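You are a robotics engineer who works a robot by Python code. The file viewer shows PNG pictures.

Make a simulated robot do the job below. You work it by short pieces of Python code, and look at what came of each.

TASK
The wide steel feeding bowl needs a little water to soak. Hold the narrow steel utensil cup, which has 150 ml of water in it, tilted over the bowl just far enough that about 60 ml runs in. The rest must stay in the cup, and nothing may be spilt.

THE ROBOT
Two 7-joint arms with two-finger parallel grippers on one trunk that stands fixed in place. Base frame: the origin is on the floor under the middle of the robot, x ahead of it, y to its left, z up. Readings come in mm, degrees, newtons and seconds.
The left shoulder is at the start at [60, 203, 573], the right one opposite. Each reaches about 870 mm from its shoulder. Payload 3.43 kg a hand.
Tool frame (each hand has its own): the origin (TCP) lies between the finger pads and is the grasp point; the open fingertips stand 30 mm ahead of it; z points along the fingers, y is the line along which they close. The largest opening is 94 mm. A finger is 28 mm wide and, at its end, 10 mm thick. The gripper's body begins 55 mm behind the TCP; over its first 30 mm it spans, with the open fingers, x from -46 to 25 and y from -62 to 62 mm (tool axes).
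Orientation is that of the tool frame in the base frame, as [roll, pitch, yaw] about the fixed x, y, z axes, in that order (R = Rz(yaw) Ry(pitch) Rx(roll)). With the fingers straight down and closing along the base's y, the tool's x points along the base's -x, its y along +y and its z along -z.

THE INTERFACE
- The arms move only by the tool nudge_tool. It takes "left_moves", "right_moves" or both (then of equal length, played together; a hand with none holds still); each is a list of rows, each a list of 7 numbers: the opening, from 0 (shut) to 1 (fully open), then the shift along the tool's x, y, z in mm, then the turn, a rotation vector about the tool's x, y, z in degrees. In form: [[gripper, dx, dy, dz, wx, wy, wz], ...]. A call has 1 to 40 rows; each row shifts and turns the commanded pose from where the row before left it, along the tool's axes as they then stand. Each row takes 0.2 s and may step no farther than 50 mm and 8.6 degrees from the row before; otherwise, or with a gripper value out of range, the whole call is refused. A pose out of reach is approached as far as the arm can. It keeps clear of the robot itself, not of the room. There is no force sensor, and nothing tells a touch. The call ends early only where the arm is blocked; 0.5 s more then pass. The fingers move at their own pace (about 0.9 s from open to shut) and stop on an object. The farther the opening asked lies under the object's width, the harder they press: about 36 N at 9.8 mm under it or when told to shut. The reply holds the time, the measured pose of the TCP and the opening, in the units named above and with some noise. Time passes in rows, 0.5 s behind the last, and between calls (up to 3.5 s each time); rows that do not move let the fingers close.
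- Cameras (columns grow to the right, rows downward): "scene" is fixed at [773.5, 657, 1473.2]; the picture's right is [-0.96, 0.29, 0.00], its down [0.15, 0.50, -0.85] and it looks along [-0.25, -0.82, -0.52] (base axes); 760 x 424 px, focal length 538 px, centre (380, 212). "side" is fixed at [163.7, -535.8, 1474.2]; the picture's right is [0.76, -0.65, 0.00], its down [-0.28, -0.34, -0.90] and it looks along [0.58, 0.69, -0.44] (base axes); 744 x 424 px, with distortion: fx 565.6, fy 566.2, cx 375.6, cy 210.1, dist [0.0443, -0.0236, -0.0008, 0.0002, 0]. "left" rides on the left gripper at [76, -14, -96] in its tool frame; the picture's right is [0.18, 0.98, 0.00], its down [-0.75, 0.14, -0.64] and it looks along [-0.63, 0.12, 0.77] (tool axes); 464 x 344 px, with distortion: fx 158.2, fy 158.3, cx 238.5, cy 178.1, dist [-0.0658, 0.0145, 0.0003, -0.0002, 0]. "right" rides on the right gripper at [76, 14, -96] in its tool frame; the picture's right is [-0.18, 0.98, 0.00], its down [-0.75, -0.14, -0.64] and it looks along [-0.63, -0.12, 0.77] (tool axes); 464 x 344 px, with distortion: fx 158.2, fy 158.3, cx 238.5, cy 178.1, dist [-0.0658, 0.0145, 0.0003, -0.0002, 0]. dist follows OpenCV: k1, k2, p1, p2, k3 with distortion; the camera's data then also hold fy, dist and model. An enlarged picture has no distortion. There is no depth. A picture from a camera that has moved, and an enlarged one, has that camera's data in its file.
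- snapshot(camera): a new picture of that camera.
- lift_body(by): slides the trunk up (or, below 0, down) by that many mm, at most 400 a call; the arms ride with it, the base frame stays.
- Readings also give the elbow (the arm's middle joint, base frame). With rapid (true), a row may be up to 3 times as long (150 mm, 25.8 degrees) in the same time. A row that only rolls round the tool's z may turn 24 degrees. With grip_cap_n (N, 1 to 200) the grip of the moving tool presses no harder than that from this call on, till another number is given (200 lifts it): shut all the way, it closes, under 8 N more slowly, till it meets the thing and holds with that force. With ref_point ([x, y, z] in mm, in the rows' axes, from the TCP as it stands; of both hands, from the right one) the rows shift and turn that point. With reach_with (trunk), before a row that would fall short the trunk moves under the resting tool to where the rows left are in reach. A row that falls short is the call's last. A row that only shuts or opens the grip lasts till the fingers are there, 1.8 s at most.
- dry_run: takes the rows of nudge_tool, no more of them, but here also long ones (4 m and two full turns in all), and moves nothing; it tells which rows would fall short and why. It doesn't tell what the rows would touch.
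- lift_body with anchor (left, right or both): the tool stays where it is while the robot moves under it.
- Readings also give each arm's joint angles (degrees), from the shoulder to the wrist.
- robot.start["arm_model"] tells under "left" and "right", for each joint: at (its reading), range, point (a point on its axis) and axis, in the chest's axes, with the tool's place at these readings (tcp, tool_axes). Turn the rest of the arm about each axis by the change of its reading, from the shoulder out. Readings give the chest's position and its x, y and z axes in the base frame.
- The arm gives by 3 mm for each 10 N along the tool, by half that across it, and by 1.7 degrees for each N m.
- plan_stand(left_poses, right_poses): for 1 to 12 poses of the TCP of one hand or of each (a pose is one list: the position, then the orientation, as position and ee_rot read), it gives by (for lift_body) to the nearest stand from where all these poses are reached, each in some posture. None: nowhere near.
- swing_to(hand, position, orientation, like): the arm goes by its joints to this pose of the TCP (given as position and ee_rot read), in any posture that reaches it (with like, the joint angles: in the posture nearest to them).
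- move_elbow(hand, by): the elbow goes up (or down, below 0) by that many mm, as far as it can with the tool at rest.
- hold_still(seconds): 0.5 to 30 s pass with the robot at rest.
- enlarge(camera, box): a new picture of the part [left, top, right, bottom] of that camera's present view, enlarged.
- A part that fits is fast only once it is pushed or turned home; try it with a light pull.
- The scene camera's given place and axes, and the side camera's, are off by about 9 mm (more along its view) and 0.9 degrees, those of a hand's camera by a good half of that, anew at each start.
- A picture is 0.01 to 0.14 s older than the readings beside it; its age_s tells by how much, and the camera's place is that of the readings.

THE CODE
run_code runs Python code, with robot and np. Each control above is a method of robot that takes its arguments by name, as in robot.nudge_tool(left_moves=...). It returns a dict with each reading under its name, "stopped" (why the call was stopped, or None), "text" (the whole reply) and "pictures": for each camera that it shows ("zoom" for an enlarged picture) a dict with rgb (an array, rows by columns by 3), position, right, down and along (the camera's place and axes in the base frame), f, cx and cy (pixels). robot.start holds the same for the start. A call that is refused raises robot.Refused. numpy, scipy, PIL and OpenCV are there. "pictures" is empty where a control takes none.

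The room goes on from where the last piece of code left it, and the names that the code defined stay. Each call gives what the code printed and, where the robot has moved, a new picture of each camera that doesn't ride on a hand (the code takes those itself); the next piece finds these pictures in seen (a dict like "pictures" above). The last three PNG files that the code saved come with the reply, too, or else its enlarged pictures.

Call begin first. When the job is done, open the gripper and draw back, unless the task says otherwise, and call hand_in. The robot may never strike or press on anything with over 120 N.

Request:
begin()

```text
The code runs in /workdir/runs/start0.
time: 0.0
left_position: [424.8, 203.3, 856.1]
left_ee_rot: [-179.9, -0.1, -180.0]
left_finger_gap: 94.0
left_joint angles: [-28.1, 12.6, -4.4, 59.2, -19.3, 115.2, 16.5]
left_elbow: [162.7, 270.0, 897.9]
right_position: [424.1, -203.4, 856.7]
right_ee_rot: [180.0, 0.0, -179.9]
right_finger_gap: 94.2
right_joint angles: [-45.2, 13.8, -28.6, 59.0, -13.9, 114.1, 11.9]
right_elbow: [152.8, -247.3, 901.9]
trunk travel left (down, up): [-128.0, 122.0]
chest position: [0.2, -0.6, 571.7]
chest axes: [[1.0, 0.0, -0.002], [0.0, 1.0, 0.0], [0.002, 0.0, 1.0]]
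at 0 s; pictures: scene, side
```

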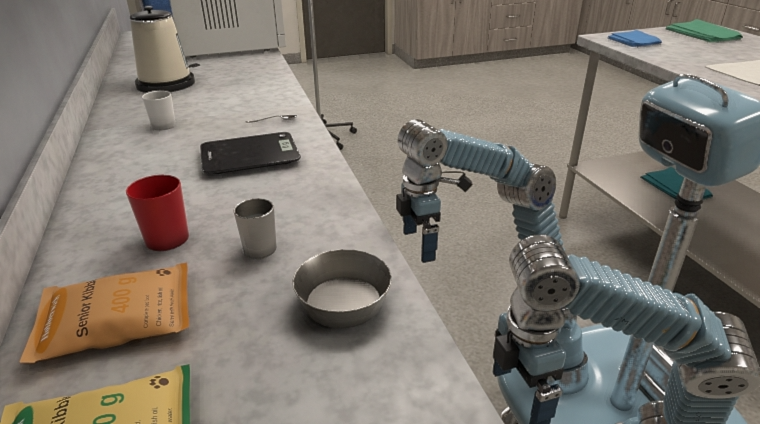

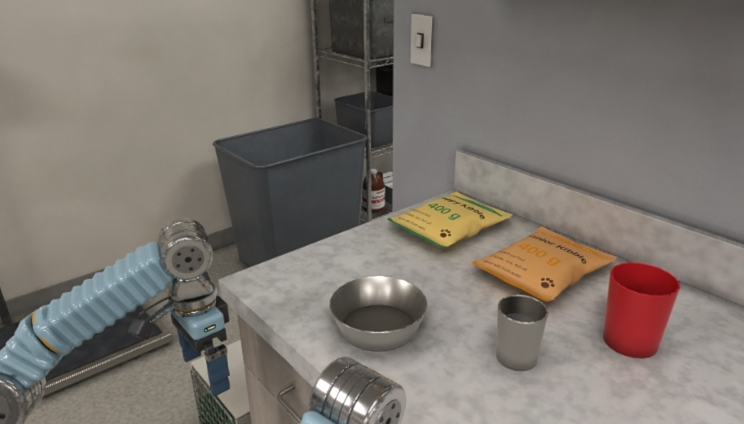

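```python
import numpy as np
from PIL import Image
print(robot.start.keys())
print(robot.start['arm_model'])
for k,v in robot.start['pictures'].items():
    print(k,{a:(b if a!='rgb' else b.shape) for a,b in v.items()})
z1=robot.enlarge(camera='scene',box=[220,180,410,340])
print(z1['text'])
z2=robot.enlarge(camera='side',box=[315,255,565,385])
for n,z in (('z1',z1),('z2',z2)):
    p=z['pictures']['zoom']
    print({a:(b if a!='rgb' else b.shape) for a,b in p.items()})
    Image.fromarray(p['rgb']).save(n+'.png')
```

```text
dict_keys(['stopped', 'text', 'time', 'left_position', 'left_ee_rot', 'left_finger_gap', 'left_joint angles', 'left_elbow', 'right_position', 'right_ee_rot', 'right_finger_gap', 'right_joint angles', 'right_elbow', 'trunk travel left (down, up)', 'chest position', 'chest axes', 'pictures', 'arm_model'])
{'left': {'at': [-28.08, 12.57, -4.4, 59.25, -19.27, 115.18, 16.51], 'range': [[-129.0, 129.0], [-84.0, 118.0], [-147.0, 147.0], [2.0, 147.0], [-164.0, 164.0], [-115.0, 115.0], [-172.0, 172.0]], 'point': [[59.2, 147.3, -150.9], [58.9, 202.8, 1.2], [78.4, 227.3, 99.3], [156.8, 268.5, 325.6], [233.9, 258.2, 400.1], [420.5, 202.8, 492.4], [420.8, 202.8, 422.4]], 'axis': [[-0.0019, 0.3429, 0.9394], [0.4712, 0.8288, -0.3016], [-0.1902, -0.2384, -0.9524], [0.4037, 0.8653, -0.2972], [-0.8663, 0.2571, -0.4283], [0.284, 0.9588, 0.001], [-0.0033, -0.0001, 1.0]], 'slides': [False, False, False, False, False, False, False], 'tcp': [421.2, 202.8, 287.4], 'tool_axes': [[-1.0, -0.0001, -0.0033], [-0.0001, 1.0, 0.0001], [0.0033, 0.0001, -1.0]]}, 'right': {'at': [-45.21, 13.8, -28.56, 58.98, -13.87, 114.12, 11.87], 'range': [[-129.0, 129.0], [-84.0, 118.0], [-147.0, 147.0], [2.0, 147.0], [-164.0, 164.0], [-115.0, 115.0], [-172.0, 172.0]], 'point': [[59.2, -147.3, -150.9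], [58.9, -202.8, 1.2], [76.0, -220.8, 101.1], [150.2, -250.8, 330.5], [228.1, -243.2, 404.6], [420.2, -202.7, 493.4], [420.4, -202.7, 423.4]], 'axis': [[0.0019, 0.3429, -0.9394], [-0.7101, 0.6618, 0.2402], [0.1661, -0.1741, 0.9706], [-0.2967, 0.9299, 0.2175], [0.8916, 0.188, 0.4121], [-0.2059, 0.9786, -0.001], [0.0039, -0.0002, -1.0]], 'slides': [False, False, False, False, False, False, False], 'tcp': [420.9, -202.8, 288.4], 'tool_axes': [[-1.0, -0.0003, -0.0039], [-0.0003, 1.0, -0.0002], [0.0039, -0.0002, -1.0]]}}
scene {'position': array([ 773.5,  657. , 1473.2]), 'right': array([-0.9579,  0.287 ,  0.    ]), 'down': array([ 0.1491,  0.4977, -0.8545]), 'along': array([-0.2452, -0.8185, -0.5195]), 'f': 537.9, 'cx': 380.0, 'cy': 212.0, 'age_s': 0.05, 'rgb': (424, 760, 3)}
right {'position': array([ 348.1, -186.9,  953.8]), 'right': array([ 1.821e-01,  9.833e-01, -5.000e-04]), 'down': array([ 0.7547, -0.1395,  0.6411]), 'along': array([ 0.6303, -0.1171, -0.7674]), 'f': 158.2, 'cx': 238.5, 'cy': 178.1, 'fy': 158.3, 'dist': array([-0.0658,  0.0145,  0.0003, -0.0002,  0.    ]), 'model': 'radial', 'age_s': 0.041, 'rgb': (344, 464, 3)}
left {'position': array([347.2, 188.1, 954.8]), 'right': array([-1.830e-01,  9.831e-01,  8.000e-04]), 'down': array([0.7544, 0.1399, 0.6413]), 'along': array([ 0.6303,  0.118 , -0.7673]), 'f': 158.2, 'cx': 238.5, 'cy': 178.1, 'fy': 158.3, 'dist': array([-0.0658,  0.0145,  0.0003, -0.0002,  0.    ]), 'model': 'radial', 'age_s': 0.051, 'rgb': (344, 464, 3)}
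side {'position': array([ 163.7, -535.8, 1474.2]), 'right': array([ 0.7633, -0.6461,  0.    ]), 'down': array([-0.2849, -0.3366, -0.8975]), 'along': array([ 0.5799,  0.6851, -0.441 ]), 'f': 565.6, 'cx': 375.6, 'cy': 210.1, 'fy': 566.2, 'dist': array([ 0.0443, -0.0236, -0.0008,  0.0002,  0.    ]), 'model': 'radial', 'age_s': 0.046, 'rgb': (424, 744, 3)}
2.65 times; it has an f, cx and cy of its own
{'position': array([ 773.5,  657. , 1473.2]), 'right': array([-0.9579,  0.287 ,  0.    ]), 'down': array([ 0.1491,  0.4977, -0.8545]), 'along': array([-0.2452, -0.8185, -0.5195]), 'f': 1425.6, 'cx': 552.2, 'cy': 84.8, 'age_s': 0.05, 'rgb': (424, 760, 3)}
{'position': array([ 163.7, -535.8, 1474.2]), 'right': array([ 0.7633, -0.6461,  0.    ]), 'down': array([-0.2849, -0.3366, -0.8975]), 'along': array([ 0.5799,  0.6851, -0.441 ]), 'f': 1689.6, 'cx': 180.8, 'cy': -115.1, 'age_s': 0.046, 'rgb': (423, 744, 3)}
at 0 s; pictures: z1.png, z2.png
```

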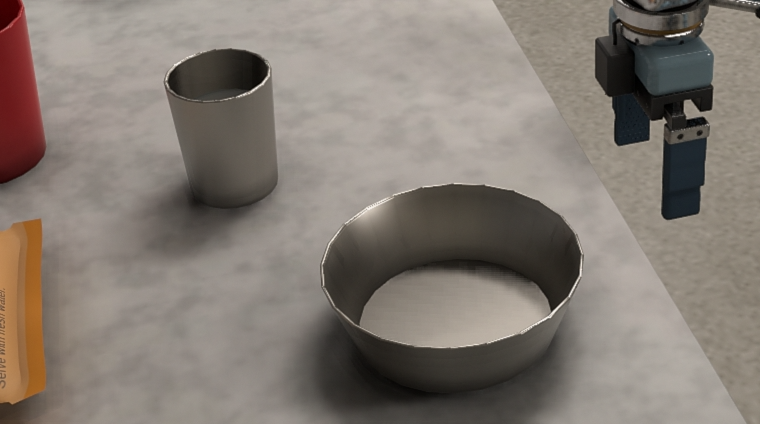

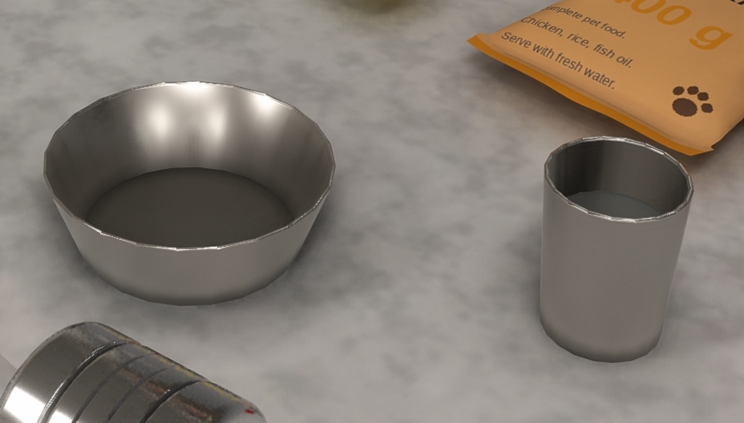

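```python
Z={}
def enl(name,cam,box):
    z=robot.enlarge(camera=cam,box=box)
    p=z['pictures']['zoom']; Z[name]=p
    print(name,z['text'],{a:(b if a!='rgb' else b.shape) for a,b in p.items() if a in('f','cx','cy','rgb')})
    Image.fromarray(p['rgb']).save(name+'.png')
    return p
enl('cup_scene','scene',[192,192,319,263])
enl('cup_side','side',[448,288,598,374])
Z['z1']=z1['pictures']['zoom'];Z['z2']=z2['pictures']['zoom']
Image.fromarray(np.hstack([robot.start['pictures']['left']['rgb'],robot.start['pictures']['right']['rgb']])).save('hands.png')
```

```text
cup_scene 5.97 times; it has an f, cx and cy of its own {'f': 3212.5, 'cx': 1123.5, 'cy': 119.4, 'rgb': (424, 760, 3)}
cup_side 4.93 times; it has an f, cx and cy of its own {'f': 2790.5, 'cx': -350.7, 'cy': -381.8, 'rgb': (423, 744, 3)}
at 0 s; pictures: cup_scene.png, cup_side.png, hands.png
```

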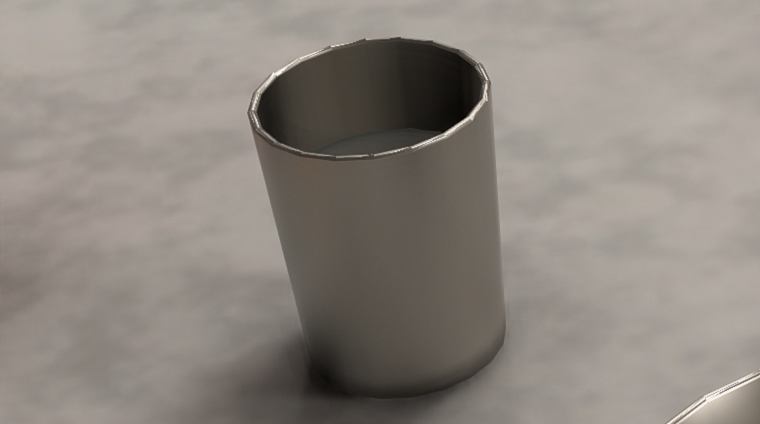

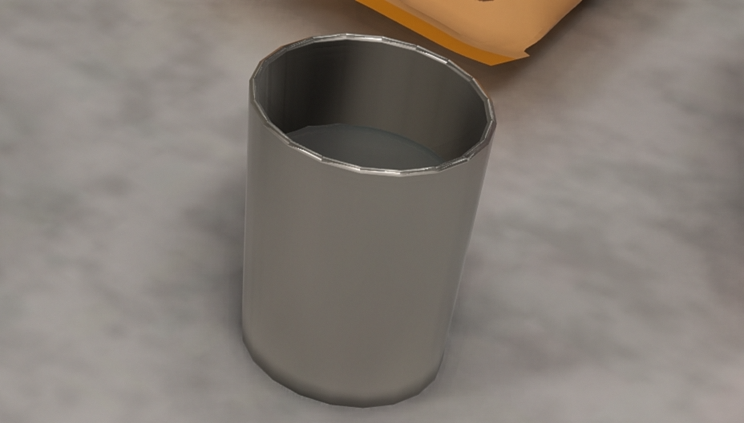

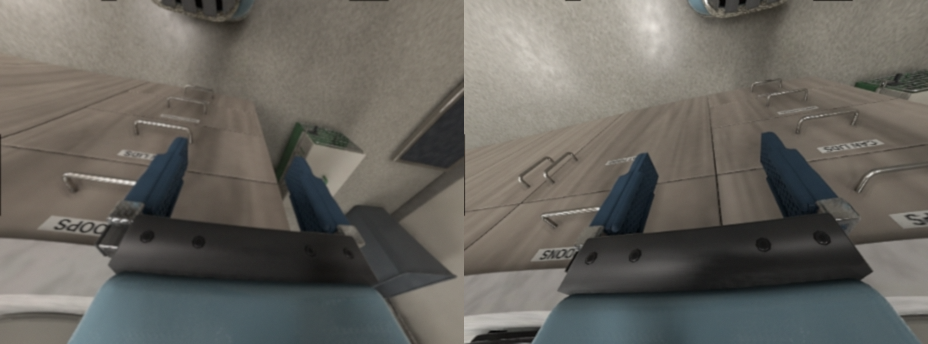

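```python
from scipy.optimize import least_squares
from scipy.spatial.transform import Rotation as Rot
import cv2
def ray(p,u,v):
    x=(u-p['cx'])/p['f'];y=(v-p['cy'])/p.get('fy',p['f'])
    if 'dist' in p:
        q=cv2.undistortPoints(np.array([[[x,y]]],float),np.eye(3),np.array(p['dist'],float))[0,0];x,y=q
    d=p['along']+x*p['right']+y*p['down'];return d/np.linalg.norm(d)
def proj(p,X):
    X=np.atleast_2d(X)-p['position']
    z=X@p['along'];x=X@p['right']/z;y=X@p['down']/z
    if 'dist' in p:
        k1,k2,p1,p2,k3=p['dist'];r2=x*x+y*y;s=1+k1*r2+k2*r2**2+k3*r2**3
        x,y=x*s+2*p1*x*y+p2*(r2+2*x*x),y*s+p1*(r2+2*y*y)+2*p2*x*y
    return np.c_[p['cx']+p['f']*x,p['cy']+p.get('fy',p['f'])*y]
def onz(p,u,v,z):
    d=ray(p,u,v);return p['position']+d*(z-p['position'][2])/d[2]
def tri(obs):
    A=np.zeros((3,3));b=np.zeros(3)
    for p,u,v in obs:
        d=ray(p,u,v);M=np.eye(3)-np.outer(d,d);A+=M;b+=M@p['position']
    X=np.linalg.solve(A,b)
    return X,[np.linalg.norm(np.cross(X-p['position'],ray(p,u,v))) for p,u,v in obs]
print('cup rim',tri([(Z['cup_scene'],370,98.5),(Z['cup_side'],372.5,104.5)]))
print('bowl rim',tri([(Z['z1'],452,265),(Z['z2'],189.5,165)]))
def circ(p,pts,z):
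    P=np.array([onz(p,u,v,z)[:2] for u,v in pts])
    r=least_squares(lambda a:np.linalg.norm(P-a[:2],axis=1)-a[2],[*P.mean(0),30])
    return r.x.round(1),np.abs(r.fun).max().round(2)
rs=[(248,113),(253,93),(273,72),(300,56),(330,45),(365,38),(400,37),(433,40),(463,50),(483,64),(492,82),(489,103),(472,123),(445,139),(412,152),(372,159),(335,160),(301,157),(273,146),(255,131)]
rd=[(249,81),(259,61),(282,45),(312,36),(347,33),(384,37),(418,46),(449,60),(474,79),(491,101),(497,123),(490,145),(470,162),(440,173),(402,177),(362,173),(322,163),(289,146),(264,126),(251,103)]
bs=[(307,366),(318,381),(342,392),(371,398),(405,397),(440,391),(470,378),(493,361),(504,343)]
bd=[(242,334),(250,356),(270,378),(297,394),(329,404),(362,408),(394,404),(420,393),(437,376)]
for z in (980,990,1000,1010):
    print(z,circ(Z['cup_scene'],rs,z),circ(Z['cup_side'],rd,z))
for z in (890,900,910,920):
    print(z,circ(Z['cup_scene'],bs,z),circ(Z['cup_side'],bd,z))
```

```text
cup rim (array([ 751.72785162, -167.16548919,  994.7195063 ]), [np.float64(2.5472509298206196), np.float64(2.5472509298208226)])
bowl rim (array([640.02185033,  16.53888758, 953.58283048]), [np.float64(2.3409642354303757), np.float64(2.340964235430369)])
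980 (array([ 752.5, -197.1,   36. ]), np.float64(0.58)) (array([ 766.6, -155.2,   35.8]), np.float64(0.41))
990 (array([ 752.9, -179.8,   35.3]), np.float64(0.56)) (array([ 754.4, -162.9,   35.1]), np.float64(0.4))
1000 (array([ 753.4, -162.5,   34.6]), np.float64(0.55)) (array([ 742.2, -170.6,   34.4]), np.float64(0.39))
1010 (array([ 753.8, -145.2,   33.8]), np.float64(0.54)) (array([ 730. , -178.3,   33.7]), np.float64(0.39))
890 (array([ 752.4, -199.3,   31.5]), np.float64(0.37)) (array([ 767. , -155.7,   30.4]), np.float64(0.22))
900 (array([ 752.7, -184.6,   31. ]), np.float64(0.36)) (array([ 756.7, -162.2,   29.9]), np.float64(0.22))
910 (array([ 753.1, -169.9,   30.4]), np.float64(0.36)) (array([ 746.4, -168.7,   29.4]), np.float64(0.21))
920 (array([ 753.5, -155.2,   29.9]), np.float64(0.35)) (array([ 736.1, -175.2,   28.8]), np.float64(0.21))
at 0 s; pictures: none, as the robot has not moved
```

```python
S=robot.start['pictures']
enl('scale','scene',[190,120,320,190])
enl('bowl_side','side',[318,268,440,356])
enl('bowl_scene','scene',[280,240,405,335])
for n,uv in dict(edge1=(285,60),edge2=(400,260),edge3=(500,420),sc1=(200,145),sc2=(290,133),sc3=(300,160),sc4=(204,176),red=(165,238),bag1=(187,265),bag2=(188,330),bag3=(190,366)).items():
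    print(n,onz(S['scene'],*uv,906).round())
for n,uv in dict(corner=(220,281),edge=(310,368),red=(632,340),bag=(547,301),bag2=(475,265)).items():
    print(n,onz(S['side'],*uv,906).round())
```

```text
scale 5.85 times; it has an f, cx and cy of its own {'f': 3144.9, 'cx': 1110.8, 'cy': 545.2, 'rgb': (424, 760, 3)}
bowl_side 4.83 times; it has an f, cx and cy of its own {'f': 2733.6, 'cx': 355.6, 'cy': -279.6, 'rgb': (423, 744, 3)}
bowl_scene 4.46 times; it has an f, cx and cy of its own {'f': 2400.9, 'cx': 547.4, 'cy': -125.0, 'rgb': (424, 760, 3)}
edge1 [  532. -1403.   906.]
edge2 [519. -70. 906.]
edge3 [506. 282. 906.]
sc1 [ 851. -684.  906.]
sc2 [ 620. -696.  906.]
sc3 [ 621. -524.  906.]
sc4 [ 845. -503.  906.]
red [ 920. -263.  906.]
bag1 [ 880. -163.  906.]
bag2 [877.   6. 906.]
bag3 [874.  80. 906.]
corner [508. 307. 906.]
edge [503.  12. 906.]
red [ 919. -255.  906.]
bag [ 907. -112.  906.]
bag2 [902.  45. 906.]
at 0 s; pictures: scale.png, bowl_side.png, bowl_scene.png
```

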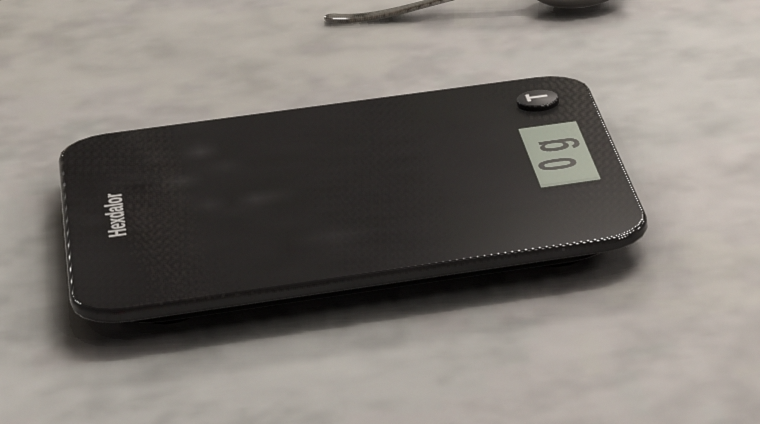

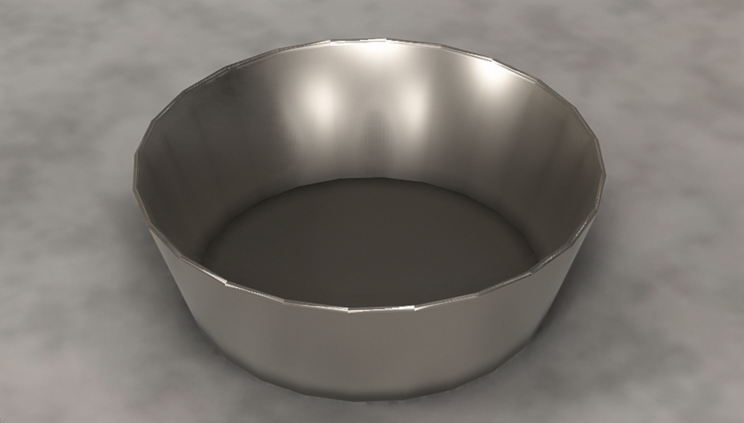

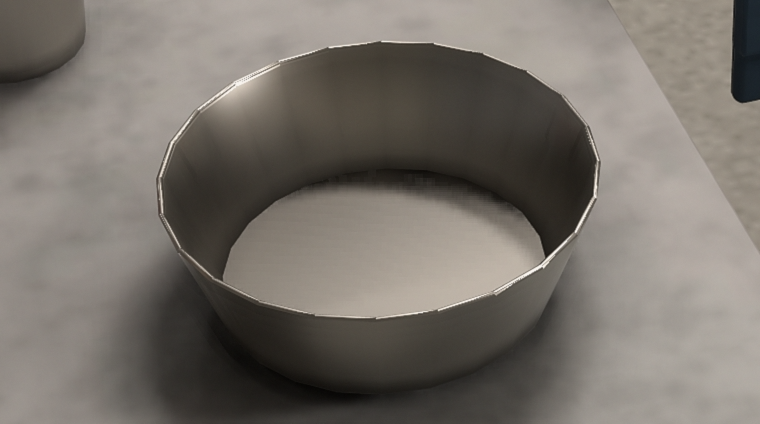

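```python
bws=[(157,180),(171,143),(197,109),(235,82),(279,61),(329,47),(381,41),(434,43),(484,53),(528,70),(565,95),(589,126),(600,162),(598,199),(578,235),(545,269),(495,296),(438,313),(376,321),(315,318),(258,305),(210,283),(178,253),(160,217)]
bwd=[(133,189),(136,154),(152,121),(183,92),(223,67),(274,49),(330,40),(388,39),(444,45),(495,59),(540,81),(574,108),(597,140),(606,175),(600,210),(576,243),(536,272),(480,296),(416,310),(348,312),(283,303),(225,285),(180,257),(149,225)]
for z in (945,955,965): print(z,circ(Z['bowl_scene'],bws,z),circ(Z['bowl_side'],bwd,z))
bb=[(215,355),(260,383),(310,397),(362,402),(420,396),(470,380),(510,357)]
bb2=[(240,358),(290,384),(340,393),(390,392),(440,383),(490,360),(525,335)]
for z in (895,905):print(z,circ(Z['bowl_scene'],bb2,z),circ(Z['bowl_side'],bb,z))
# water edge
ws=[(318,151),(341,139),(375,131),(410,128),(440,131)]
wd=[(287,134),(308,126),(340,123),(375,127),(407,137),(436,153)]
for nm,rim,w in (('cup_scene',rs,ws),('cup_side',rd,wd)):
    c,_=circ(Z[nm],rim,995)
    for z in (958,962,966,970):
        print(nm,c,z,[round(np.linalg.norm(onz(Z[nm],u,v,z)[:2]-c[:2]),1) for u,v in w])
ri_s=[(257,113),(262,96),(279,77),(303,61),(333,49),(366,43),(399,42),(431,45),(458,54),(477,67),(484,83),(481,101),(465,119),(441,134),(410,146),(372,153),(335,155),(303,151),(278,142),(262,128)]
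ri_d=[(255,82),(265,64),(286,50),(314,41),(347,38),(382,42),(416,50),(446,64),(469,81),(485,101),(490,122),(483,142),(465,158),(438,168),(402,171),(363,168),(324,157),(293,142),(269,123),(257,103)]
print(circ(Z['cup_scene'],ri_s,995),circ(Z['cup_side'],ri_d,995))
def vol(th,rt,rb,h,lip=0):
    th=np.radians(th)
    zz=(np.arange(400)+.5)/400*h; r=rb+(rt-rb)*zz/h
    # height = z cos - x sin ; lip at x=rt,z=h
    if th==0: return (np.pi*r*r).sum()*h/400/1e3
    x0=(zz*np.cos(th)-(h*np.cos(th)-rt*np.sin(th))-lip)/np.sin(th)
    d=np.clip(x0/r,-1,1)
    return (r*r*(np.arccos(d)-d*np.sqrt(1-d*d))).sum()*h/400/1e3
for g in ((33,28,86),(32.5,27.7,84),(33.3,28.5,88)):
    print(g,vol(0,*g),[(t,round(vol(t,*g))) for t in range(40,72,3)])
```

```text
945 (array([ 6.38e+02, -3.00e-01,  7.84e+01]), np.float64(1.32)) (array([648.2,  29.7,  77.2]), np.float64(0.93))
955 (array([640.6,  12.2,  76.9]), np.float64(1.29)) (array([639. ,  19. ,  75.8]), np.float64(0.91))
965 (array([643.2,  24.6,  75.4]), np.float64(1.27)) (array([629.9,   8.3,  74.3]), np.float64(0.89))
895 (array([640.1,  -7.3,  65.2]), np.float64(0.47)) (array([649.4,  34.3,  62.7]), np.float64(0.29))
905 (array([642.4,   4.2,  64.1]), np.float64(0.46)) (array([641. ,  24.5,  61.6]), np.float64(0.29))
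cup_scene [ 753.1 -171.1   34.9] 958 [np.float64(39.9), np.float64(42.3), np.float64(43.0), np.float64(43.2), np.float64(42.2)]
cup_scene [ 753.1 -171.1   34.9] 962 [np.float64(34.0), np.float64(35.8), np.float64(36.2), np.float64(36.6), np.float64(36.3)]
cup_scene [ 753.1 -171.1   34.9] 966 [np.float64(28.4), np.float64(29.4), np.float64(29.5), np.float64(30.2), np.float64(30.6)]
cup_scene [ 753.1 -171.1   34.9] 970 [np.float64(23.4), np.float64(23.2), np.float64(22.7), np.float64(23.9), np.float64(25.5)]
cup_side [ 748.3 -166.8   34.7] 958 [np.float64(37.3), np.float64(39.3), np.float64(40.5), np.float64(40.9), np.float64(40.3), np.float64(39.0)]
cup_side [ 748.3 -166.8   34.7] 962 [np.float64(33.0), np.float64(34.3), np.float64(35.0), np.float64(35.2), np.float64(34.9), np.float64(34.2)]
cup_side [ 748.3 -166.8   34.7] 966 [np.float64(29.1), np.float64(29.5), np.float64(29.5), np.float64(29.5), np.float64(29.6), np.float64(29.8)]
cup_side [ 748.3 -166.8   34.7] 970 [np.float64(25.9), np.float64(25.0), np.float64(24.1), np.float64(23.9), np.float64(24.5), np.float64(25.9)]
(array([ 753.1, -171.1,   32.1]), np.float64(0.79)) (array([ 748.3, -166.8,   32.5]), np.float64(0.69))
(33, 28, 86) 251.8949898420027 [(40, 164), (43, 155), (46, 145), (49, 134), (52, 122), (55, 109), (58, 95), (61, 81), (64, 67), (67, 54), (70, 43)]
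(32.5, 27.7, 84) 239.59707914307222 [(40, 155), (43, 147), (46, 137), (49, 127), (52, 115), (55, 103), (58, 89), (61, 76), (64, 63), (67, 51), (70, 40)]
(33.3, 28.5, 88) 264.4977193557469 [(40, 173), (43, 164), (46, 154), (49, 143), (52, 130), (55, 116), (58, 101), (61, 87), (64, 72), (67, 59), (70, 46)]
at 0 s; pictures: none, as the robot has not moved
```

```python
r=robot.lift_body(by=120)
print(r['text'])
last=r
AM=robot.start['arm_model']
def fk(hand,q,chest=None):
    m=AM[hand];Rm=np.eye(3);t=np.zeros(3);pts=[]
    for i in range(7):
        a=np.array(m['axis'][i]);a=a/np.linalg.norm(a);p=np.array(m['point'][i])
        pts.append(Rm@p+t)
        Ri=Rot.from_rotvec(a*np.radians(q[i]-m['at'][i])).as_matrix()
        t=t+Rm@(p-Ri@p);Rm=Rm@Ri
    c=np.array(last['chest position']) if chest is None else chest
    return Rm@np.array(m['tcp'])+t+c, Rm@np.array(m['tool_axes']).T, np.array(pts)+c
print(fk('right',r['right_joint angles']))
def Rtool(psi,al):
    psi,al=np.radians([psi,al])
    z=np.array([np.cos(al)*np.cos(psi),np.cos(al)*np.sin(psi),-np.sin(al)])
    x=np.array([np.sin(al)*np.cos(psi),np.sin(al)*np.sin(psi),np.cos(al)])
    return np.c_[x,np.cross(z,x),z]
def ik(hand,P,Rm,q0,w=0.02):
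    rg=np.array(AM[hand]['range'])
    def f(q):
        p,R_,_=fk(hand,q)
        return np.r_[p-P,Rot.from_matrix(R_@Rm.T).as_rotvec()*300,w*(q-q0)]
    s=least_squares(f,np.clip(q0,rg[:,0]+1,rg[:,1]-1),bounds=(rg[:,0],rg[:,1]))
    return s.x,np.linalg.norm(s.fun[:6])
rng=np.random.default_rng(0)
rg=np.array(AM['right']['range'])
for psi in (0,20):
  sols=[]
  for k in range(25):
    q,e=ik('right',np.array([752,-168,956]),Rtool(psi,15),rng.uniform(rg[:,0],rg[:,1])*.7)
    if e<2:
        el=fk('right',q)[2][3]
        if el[2]>900: print(psi,q.round(),el.round())
```

```text
time: 1.9
left_position: [424.4, 203.3, 975.5]
left_ee_rot: [-179.9, -0.2, -180.0]
left_finger_gap: 94.0
left_joint angles: [-28.0, 12.6, -4.3, 59.0, -19.3, 115.4, 16.5]
left_elbow: [157.7, 271.4, 1018.3]
right_position: [424.2, -203.0, 976.2]
right_ee_rot: [180.0, -0.1, -179.9]
right_finger_gap: 94.2
right_joint angles: [-45.3, 13.9, -28.8, 58.7, -13.8, 114.3, 11.7]
right_elbow: [150.8, -250.7, 1018.9]
trunk travel left (down, up): [-248.0, 2.0]
chest position: [0.5, 0.4, 690.1]
chest axes: [[1.0, 0.0, -0.0021], [0.0, 1.0, 0.0], [0.0021, 0.0, 1.0]]
(array([ 421.34883455, -202.76239999,  979.31100832]), array([[-1.00000028e+00, -5.38092992e-04,  3.80133312e-03],
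       [-5.38309260e-04,  9.99999886e-01, -2.61158302e-04],
       [-3.80125221e-03, -2.62033647e-04, -1.00000037e+00]]), array([[  59.7       , -146.9       ,  539.2       ],
       [  59.3999711 , -202.39998876,  691.30000404],
       [  76.59542348, -220.24328393,  791.21173126],
       [ 151.03833973, -249.95943049, 1020.56997256],
       [ 228.72465179, -242.57389976, 1094.91559015],
       [ 420.6690054 , -202.65005539, 1184.31106972],
       [ 420.86213719, -202.65413731, 1114.31105056]]))
0 [-54.  54. -88.  68.  80.  28. 134.] [253. -82. 951.]
0 [   6.   32.   37.   68.  -90.   35. -124.] [ 268. -296.  950.]
0 [-45.  37. -53.  68.  16.  13. 172.] [ 236. -164.  985.]
0 [   8.   33.   42.   68.  -93.   36. -124.] [ 272. -302.  944.]
0 [   0.   31.   27.   68.  -85.   31. -125.] [ 261. -284.  959.]
0 [ -15.   29.    1.   68.  -68.   23. -129.] [ 248. -251.  976.]
0 [ -12.   29.    6.   68.  -72.   24. -128.] [ 250. -258.  974.]
0 [ -52.   66. -107.   68.  -81.  -42.  -46.] [277. -46. 908.]
0 [ -4.  30.  20.  68.  99. -29.  55.] [ 257. -276.  965.]
0 [  9.  34.  43.  68.  87. -37.  56.] [ 272. -303.  944.]
0 [ 15.  38.  57.  68.  79. -43.  55.] [ 286. -319.  925.]
0 [126. -53.  92.  68.  80.  28. 134.] [252. -83. 951.]
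0 [ -6.  29.  16.  68. 102. -27.  54.] [ 255. -271.  967.]
0 [ -33.   31.  -29.   68.  -37.   15. -148.] [ 238. -208.  986.]
0 [-14.  29.   3.  68. 111. -23.  51.] [ 248. -253.  976.]
0 [   9.   34.   43.   68.  -93.   37. -124.] [ 272. -303.  944.]
0 [ 14.  37.  53.  68.  81. -41.  55.] [ 282. -315.  930.]
20 [-17.  29. -14.  64.  32.  21. 133.] [ 249. -254.  975.]
20 [ -2.  29.  11.  64.  -0.  19. 154.] [ 254. -286.  964.]
20 [ -10.   28.   -3.   64. -162.  -20.  -38.] [ 251. -269.  970.]
20 [-13.  28.  -7.  64.  23.  20. 139.] [ 250. -264.  972.]
20 [  23.   39.   62.   64.  -65.   30. -167.] [ 284. -347.  911.]
20 [-17.  29. -14.  64.  32.  21. 133.] [ 249. -254.  975.]
20 [-38.  37. -56.  64.  73.  33. 113.] [ 253. -185.  977.]
20 [ 25.  42.  68.  64. 108. -32.  16.] [ 290. -352.  900.]
20 [ -30.   32.  -38.   64. -123.  -27.  -61.] [ 249. -218.  979.]
20 [  19.   35.   51.   64.  -53.   25. -172.] [ 274. -334.  927.]
20 [  8.  31.  30.  64. -26.  20. 172.] [ 261. -309.  950.]
20 [ 23.  39.  62.  64. 115. -30.  14.] [ 284. -347.  910.]
20 [ -31.   32.  -39.   64. -122.  -27.  -61.] [ 249. -216.  979.]
20 [-37.  36. -53.  64.  70.  32. 114.] [ 252. -191.  978.]
20 [-18.  29. -16.  64.  34.  21. 132.] [ 249. -251.  975.]
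20 [  6.  30.  25.  64. 160. -20. -12.] [ 259. -304.  954.]
20 [ -20.   29.  -19.   64. -143.  -22.  -51.] [ 249. -247.  976.]
20 [ -10.   28.   -2.   64. -163.  -20.  -37.] [ 251. -270.  970.]
20 [-24.  30. -26.  64.  44.  23. 125.] [ 249. -237.  978.]
at 2 s; pictures: scene, side
```

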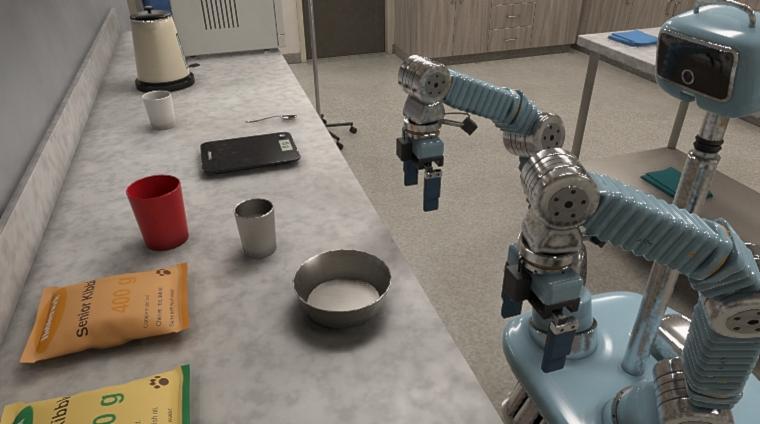

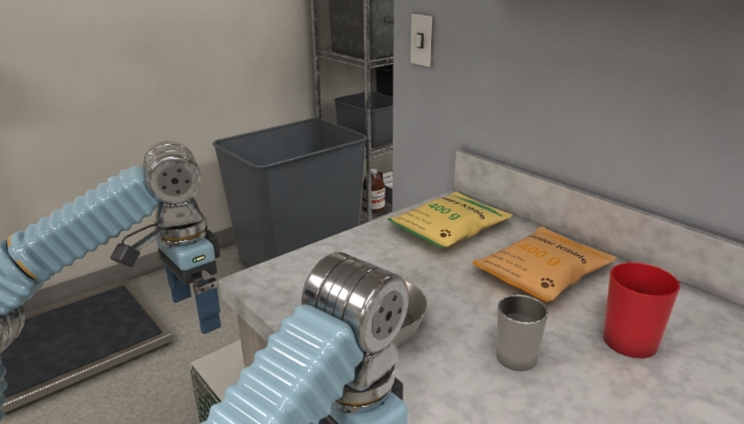

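```python
def pose(hand,r=None):
    r=r or last
    return np.array(r[hand+'_position'],float),Rot.from_euler('xyz',r[hand+'_ee_rot'],degrees=True).as_matrix()
def rows_to(P0,R0,way,g,mm=25,deg=6):
    rows=[];P,Rm=P0.copy(),R0.copy()
    for P1,R1 in way:
        P1=np.array(P1,float)
        rv=Rot.from_matrix(Rm.T@R1).as_rotvec()
        n=int(max(1,np.ceil(np.linalg.norm(P1-P)/mm),np.ceil(np.degrees(np.linalg.norm(rv))/deg)))
        d=(P1-P)/n
        for i in range(n):
            rows.append([g,*(Rm.T@d),*np.degrees(rv/n)])
            P=P+d;Rm=Rm@Rot.from_rotvec(rv/n).as_matrix()
    return [[float(x) for x in r] for r in rows]
def show(r,h='right'):
    print('t',r['time'],'stop',r['stopped'],r[h+'_position'],r[h+'_ee_rot'],'gap',r[h+'_finger_gap'],'q',r[h+'_joint angles'],'el',r[h+'_elbow'],'chest',r['chest position'])
PSI,AL=22,17
Rg=Rtool(PSI,AL);G=np.array([752,-168,958.])
q=np.array([-17,29,-14,64,32,21,133.])
pre=G-Rg[:,2]*110+[0,0,20]
def tiltR(psi,th): 
    a=np.array([np.cos(np.radians(psi)),np.sin(np.radians(psi)),0]);return Rot.from_rotvec(-a*np.radians(th)).as_matrix()
for nm,P,Rm in [('pre',pre,Rg),('g',G,Rg),('lift',G+[0,0,70],Rg),('b0',[660,-60,1020],Rtool(30,AL)),('b30',[665,-50,1000],tiltR(30,30)@Rtool(30,AL)),('b60',[672,-50,1010],tiltR(30,60)@Rtool(30,AL))]:
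    q,e=ik('right',np.array(P),Rm,q);pts=fk('right',q)[2];print(nm,q.round(),round(e,1),pts[3].round(),pts[5].round())
P0,R0=pose('right')
way=[(P0,Rtool(100,90)),(P0,Rtool(35,90)),(np.array([560,-215,1010]),Rtool(30,50)),(pre,Rg)]
rows=rows_to(P0,R0,way,1,mm=40,deg=8);print(len(rows))
print(robot.dry_run(right_moves=rows)['text'])
```

```text
pre [-21.  12. -17.  76.  23.  28. 138.] 0.0 [ 160. -289. 1010.] [ 473. -281. 1070.]
g [-16.  30. -13.  60.  28.  26. 135.] 0.0 [ 255. -255.  971.] [ 570. -242. 1018.]
lift [-18.  36. -19.  38.  23.  42. 147.] 0.0 [ 281. -234.  954.] [ 570. -242. 1088.]
b0 [-34.  20. -17.  70.  16.  27. 149.] 0.0 [ 190. -238. 1009.] [ 490. -158. 1080.]
b30 [-44.  21. -26.  78.  -2.  15. 141.] 0.0 [ 179. -220. 1014.] [ 480. -122. 1052.]
b60 [-56.  24. -42.  80. -16.   6. 132.] 0.0 [ 171. -191. 1018.] [ 476. -103. 1040.]
31
every row is in reach
at 2 s; pictures: scene, side
```

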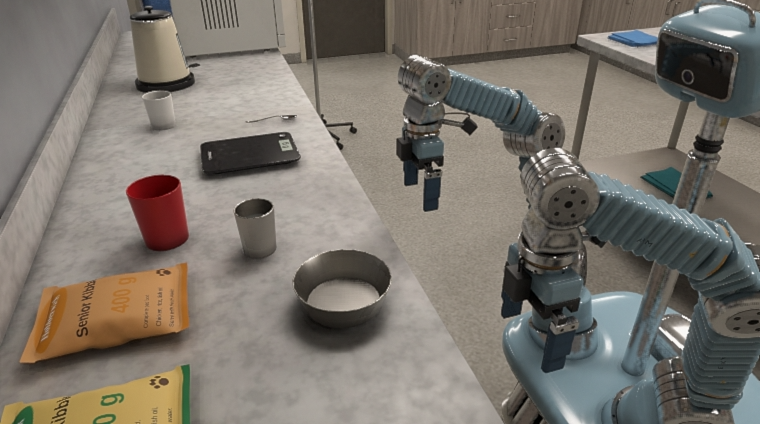

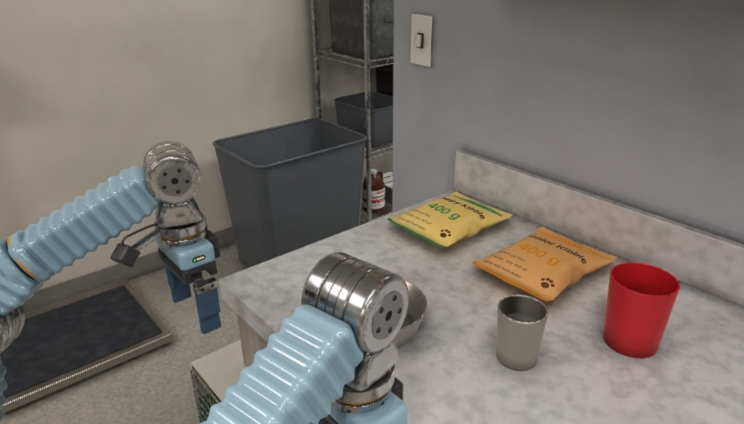

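```python
CMD={'right':pose('right'),'left':pose('left')}
def go(way,g,mm=25,deg=6,hand='right',pad=0,**kw):
    global last
    P0,R0=CMD[hand]
    rows=rows_to(P0,R0,way,g,mm,deg)+[[g,0,0,0,0,0,0]]*pad
    for i in range(0,len(rows),40):
        last=robot.nudge_tool(**{hand+'_moves':rows[i:i+40]},**kw)
        if last['stopped']:
            print('STOPPED',last['text']);CMD[hand]=pose(hand);return last
    CMD[hand]=(np.array(way[-1][0],float),way[-1][1])
    show(last,hand)
    P,Rm=pose(hand);print('  err',(P-CMD[hand][0]).round(1),np.degrees(Rot.from_matrix(Rm@CMD[hand][1].T).as_rotvec()).round(2))
    return last
go(way[:2],1,mm=40,deg=8)
if not last['stopped']: go(way[2:3],1,mm=25,deg=6)
def snap(cam,name=None,s=2):
    p=robot.snapshot(camera=cam)['pictures'][cam];name=name or cam;Z[name]=p
    im=Image.fromarray(p['rgb']);im.resize((im.width*s,im.height*s),Image.LANCZOS).save(name+'.png');return p
snap('right','r1')
```

```text
t 6.9 stop None [423.3, -203.3, 978.2] [180.0, -0.1, 35.0] gap 94.2 q [-57.8, 16.4, -48.5, 58.6, -8.2, 113.7, 152.2] el [144.0, -231.8, 1022.8] chest [0.3, 0.4, 690.2]
  err [-0.9 -0.3  2. ] [ 0.06 -0.08 -0.  ]
t 8.8 stop None [557.0, -216.9, 1014.4] [-179.9, -40.0, 29.6] gap 94.2 q [-43.6, 16.0, -45.5, 55.0, 12.1, 79.0, 148.2] el [163.5, -252.4, 1015.8] chest [0.4, 0.4, 690.2]
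  err [-3.  -1.9  4.4] [ 0.07  0.04 -0.34]
at 9 s; pictures: scene, side, r1.png
```

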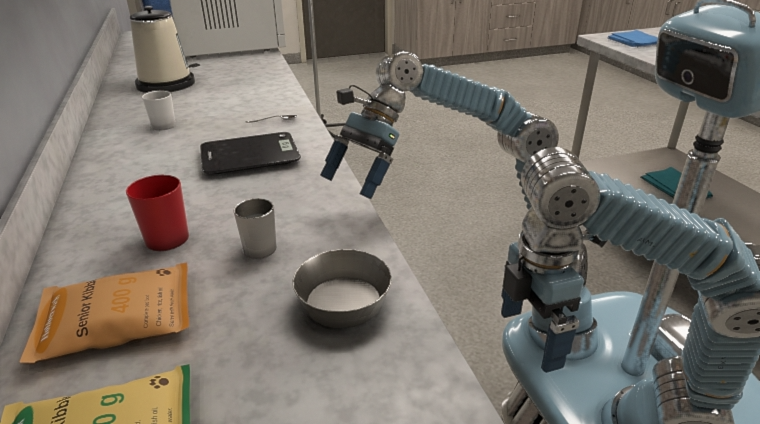

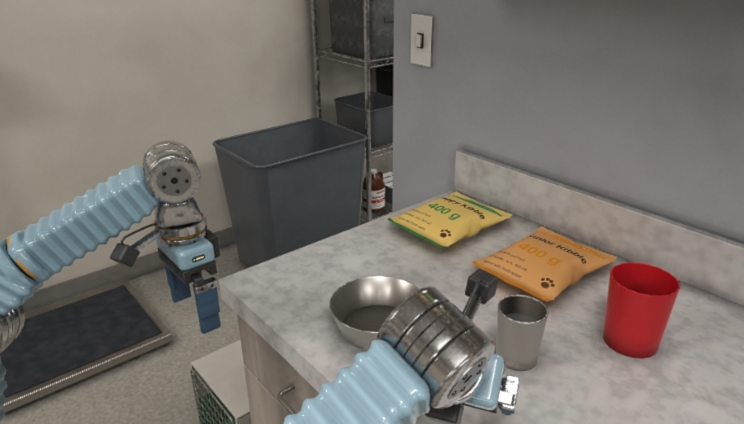

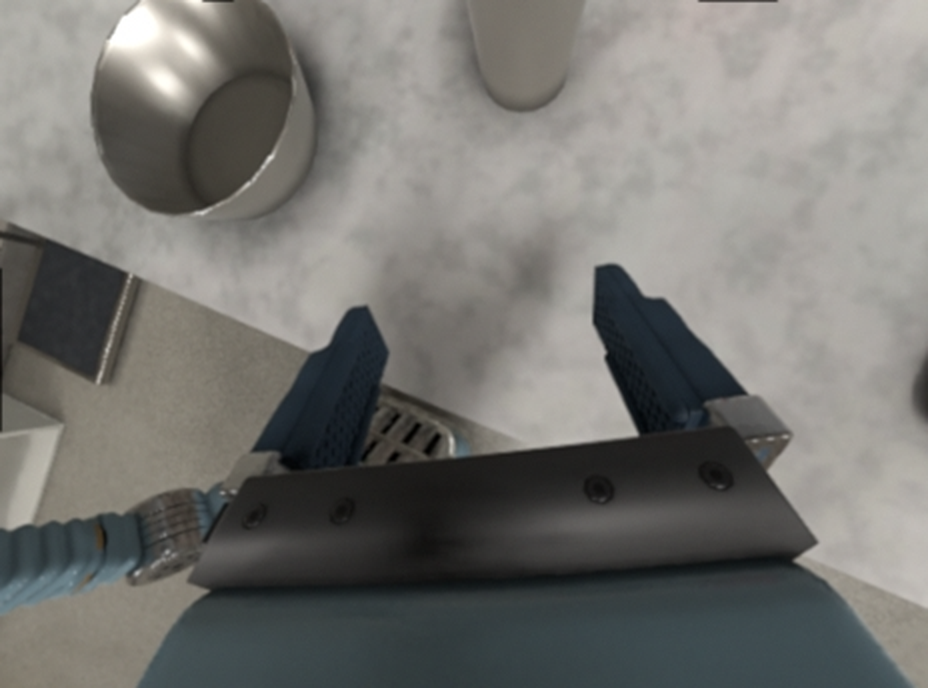

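```python
go([(np.array([660,-205,1050]),Rg)],1,pad=2)
snap('right','r2')
go([(pre,Rg)],1,pad=2)
snap('right','r3')
```

```text
t 10.6 stop None [660.3, -207.2, 1053.8] [179.8, -73.1, 22.0] gap 94.2 q [-39.2, 17.1, -42.1, 64.5, 32.6, 37.9, 137.3] el [174.6, -256.1, 1013.9] chest [0.8, 1.3, 692.0]
  err [ 0.3 -2.2  3.8] [-0.02 -0.11 -0.19]
t 11.5 stop None [653.4, -209.4, 1011.6] [179.7, -73.2, 22.1] gap 94.2 q [-39.1, 12.9, -39.6, 76.2, 34.8, 30.1, 130.5] el [156.8, -272.0, 1016.3] chest [0.8, 1.3, 692.0]
  err [-1.1 -2.   1.4] [-0.01 -0.22 -0.19]
at 12 s; pictures: scene, side, r2.png, r3.png
```

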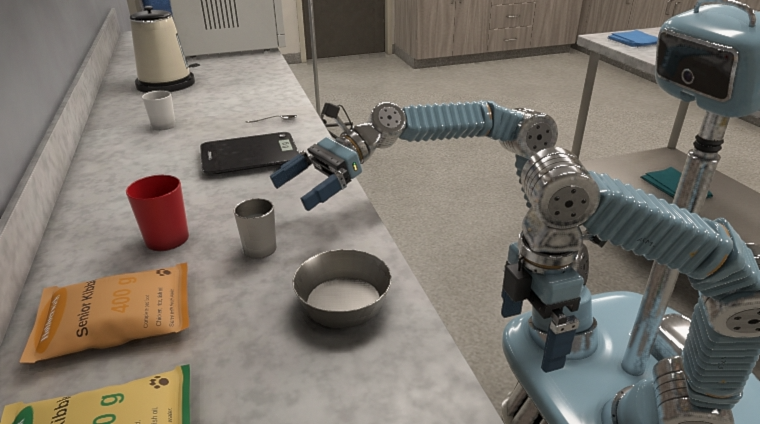

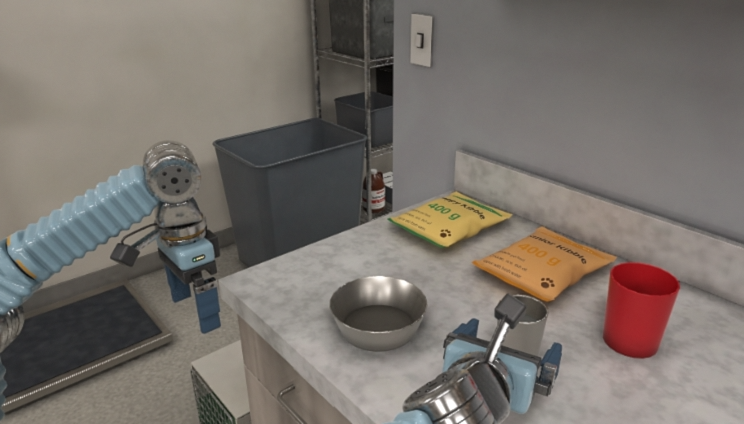

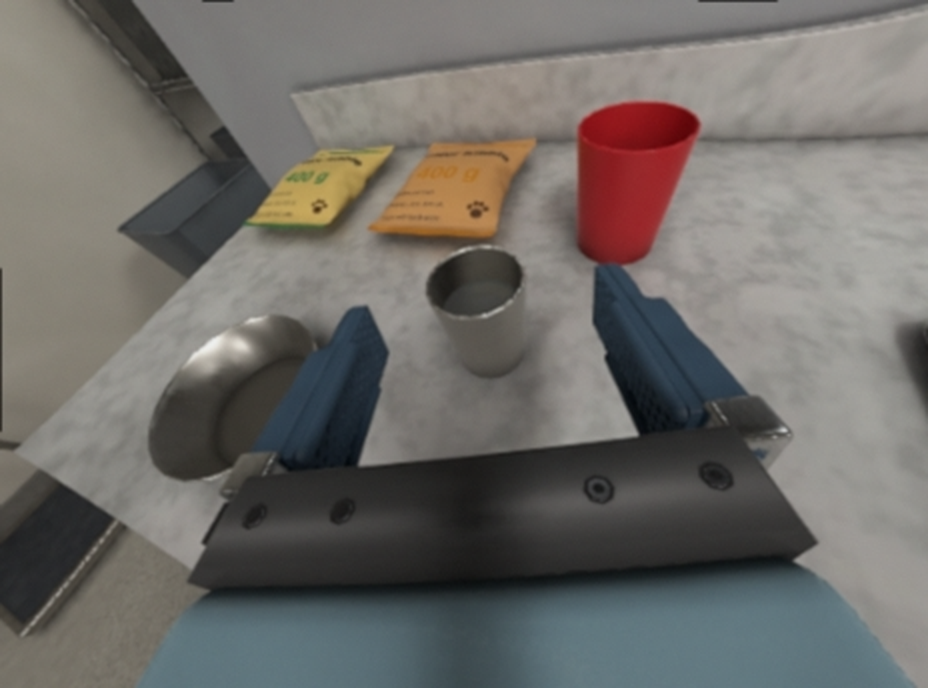

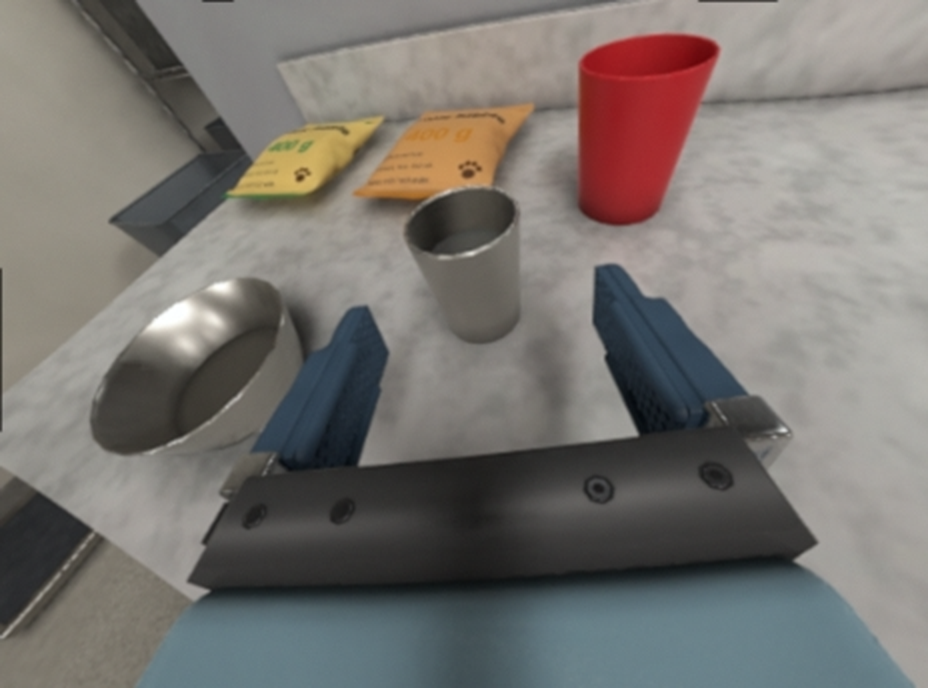

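```python
def ring(c,r,Rm=np.eye(3),n=72):
    a=np.linspace(0,2*np.pi,n+1);return np.array(c)+(Rm@np.array([r*np.cos(a),r*np.sin(a),0*a])).T
def overlay(p,curves,name,s=2,pts=None):
    im=cv2.resize(np.ascontiguousarray(p['rgb']),None,fx=s,fy=s,interpolation=cv2.INTER_CUBIC)
    for c in curves:
        uv=proj(p,c)*s
        for u,v in uv:
            if abs(u)<5000 and abs(v)<5000: cv2.circle(im,(int(round(u)),int(round(v))),1,(0,255,0),-1)
    Image.fromarray(im).save(name+'.png')
cup=np.array([751,-169.]);bowl=np.array([640,16.])
def models(): return [ring([*cup,995],34.8),ring([*cup,906],30),ring([*bowl,954],76.5),ring([*bowl,906],62)]
P,Rm=pose('right')
tips=[P+Rm@np.array([x,y,30]) for x in (-14,14) for y in (-47,47)]
overlay(Z['r3'],models()+[np.array(tips)],'o3')
overlay(Z['r2'],models(),'o2')
p=enl('r3z','right',[170,80,330,200])
overlay(p,models()+[np.array(tips)],'r3z')
```

```text
r3z 2.79 times; it has an f, cx and cy of its own {'f': 440.6, 'cx': 197.5, 'cy': 285.5, 'rgb': (348, 464, 3)}
at 12 s; pictures: o3.png, o2.png, r3z.png
```

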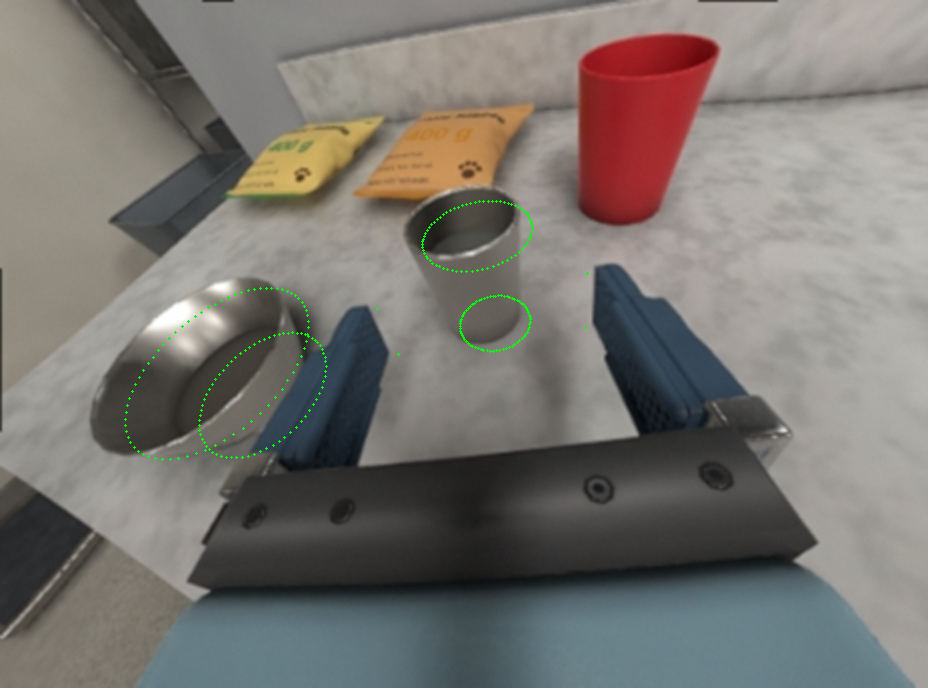

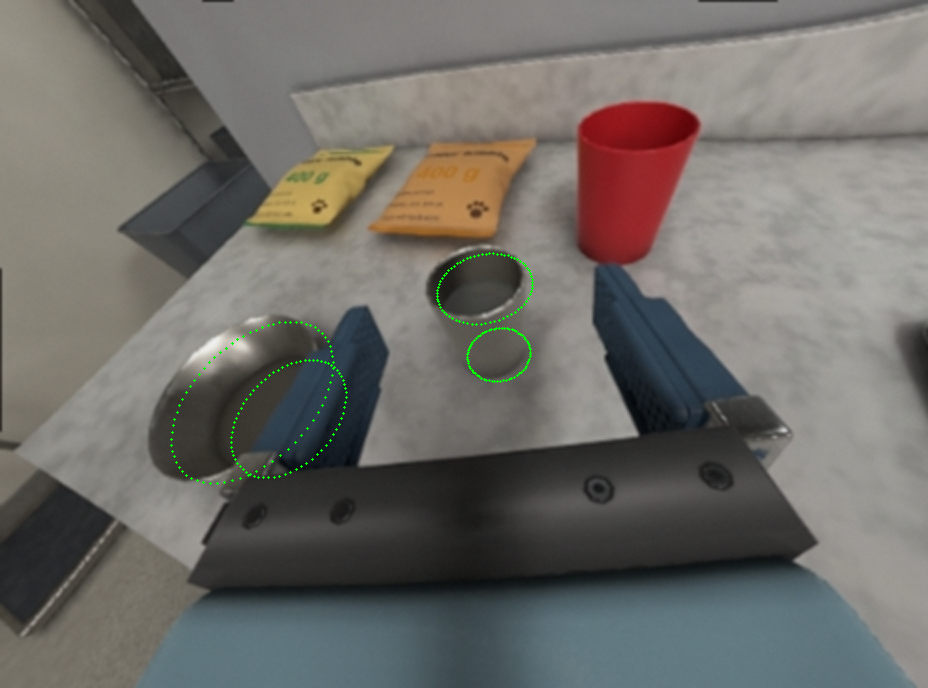

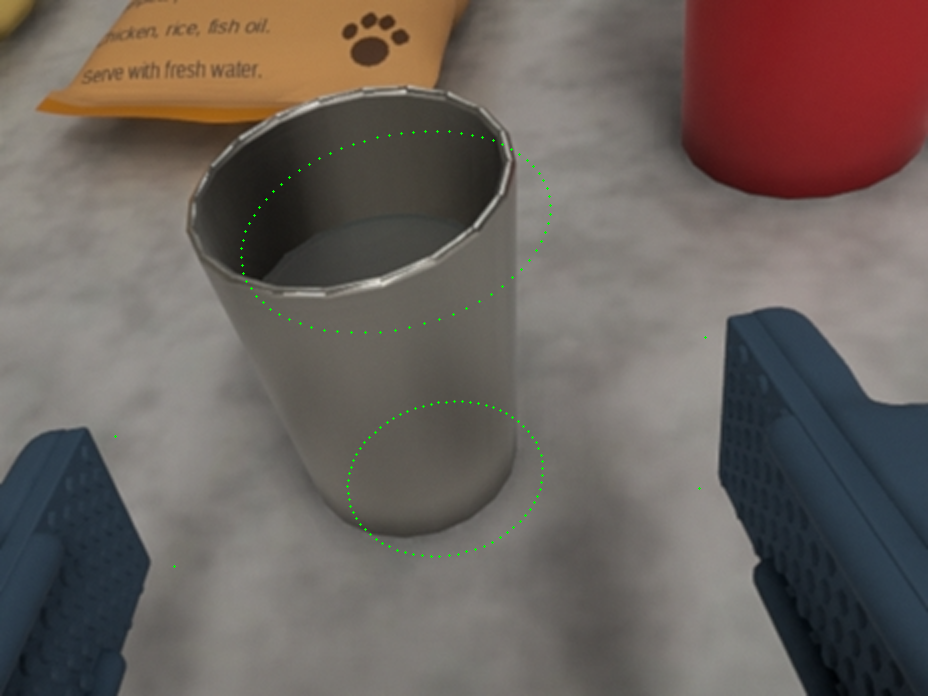

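```python
POSE={}
POSE['r3']=pose('right')
p=enl('g_scene','scene',[255,140,375,220])
p=enl('g_side','side',[430,285,580,405])
p=enl('r3b','right',[35,125,185,240]);overlay(p,[],'r3b')
```

```text
g_scene 5.30 times; it has an f, cx and cy of its own {'f': 2851.1, 'cx': 724.5, 'cy': 381.6, 'rgb': (424, 760, 3)}
g_side 3.55 times; it has an f, cx and cy of its own {'f': 2005.7, 'cx': -84.2, 'cy': -264.1, 'rgb': (423, 744, 3)}
r3b 2.80 times; it has an f, cx and cy of its own {'f': 442.9, 'cx': 614.9, 'cy': 160.9, 'rgb': (348, 464, 3)}
at 12 s; pictures: g_scene.png, g_side.png, r3b.png
```

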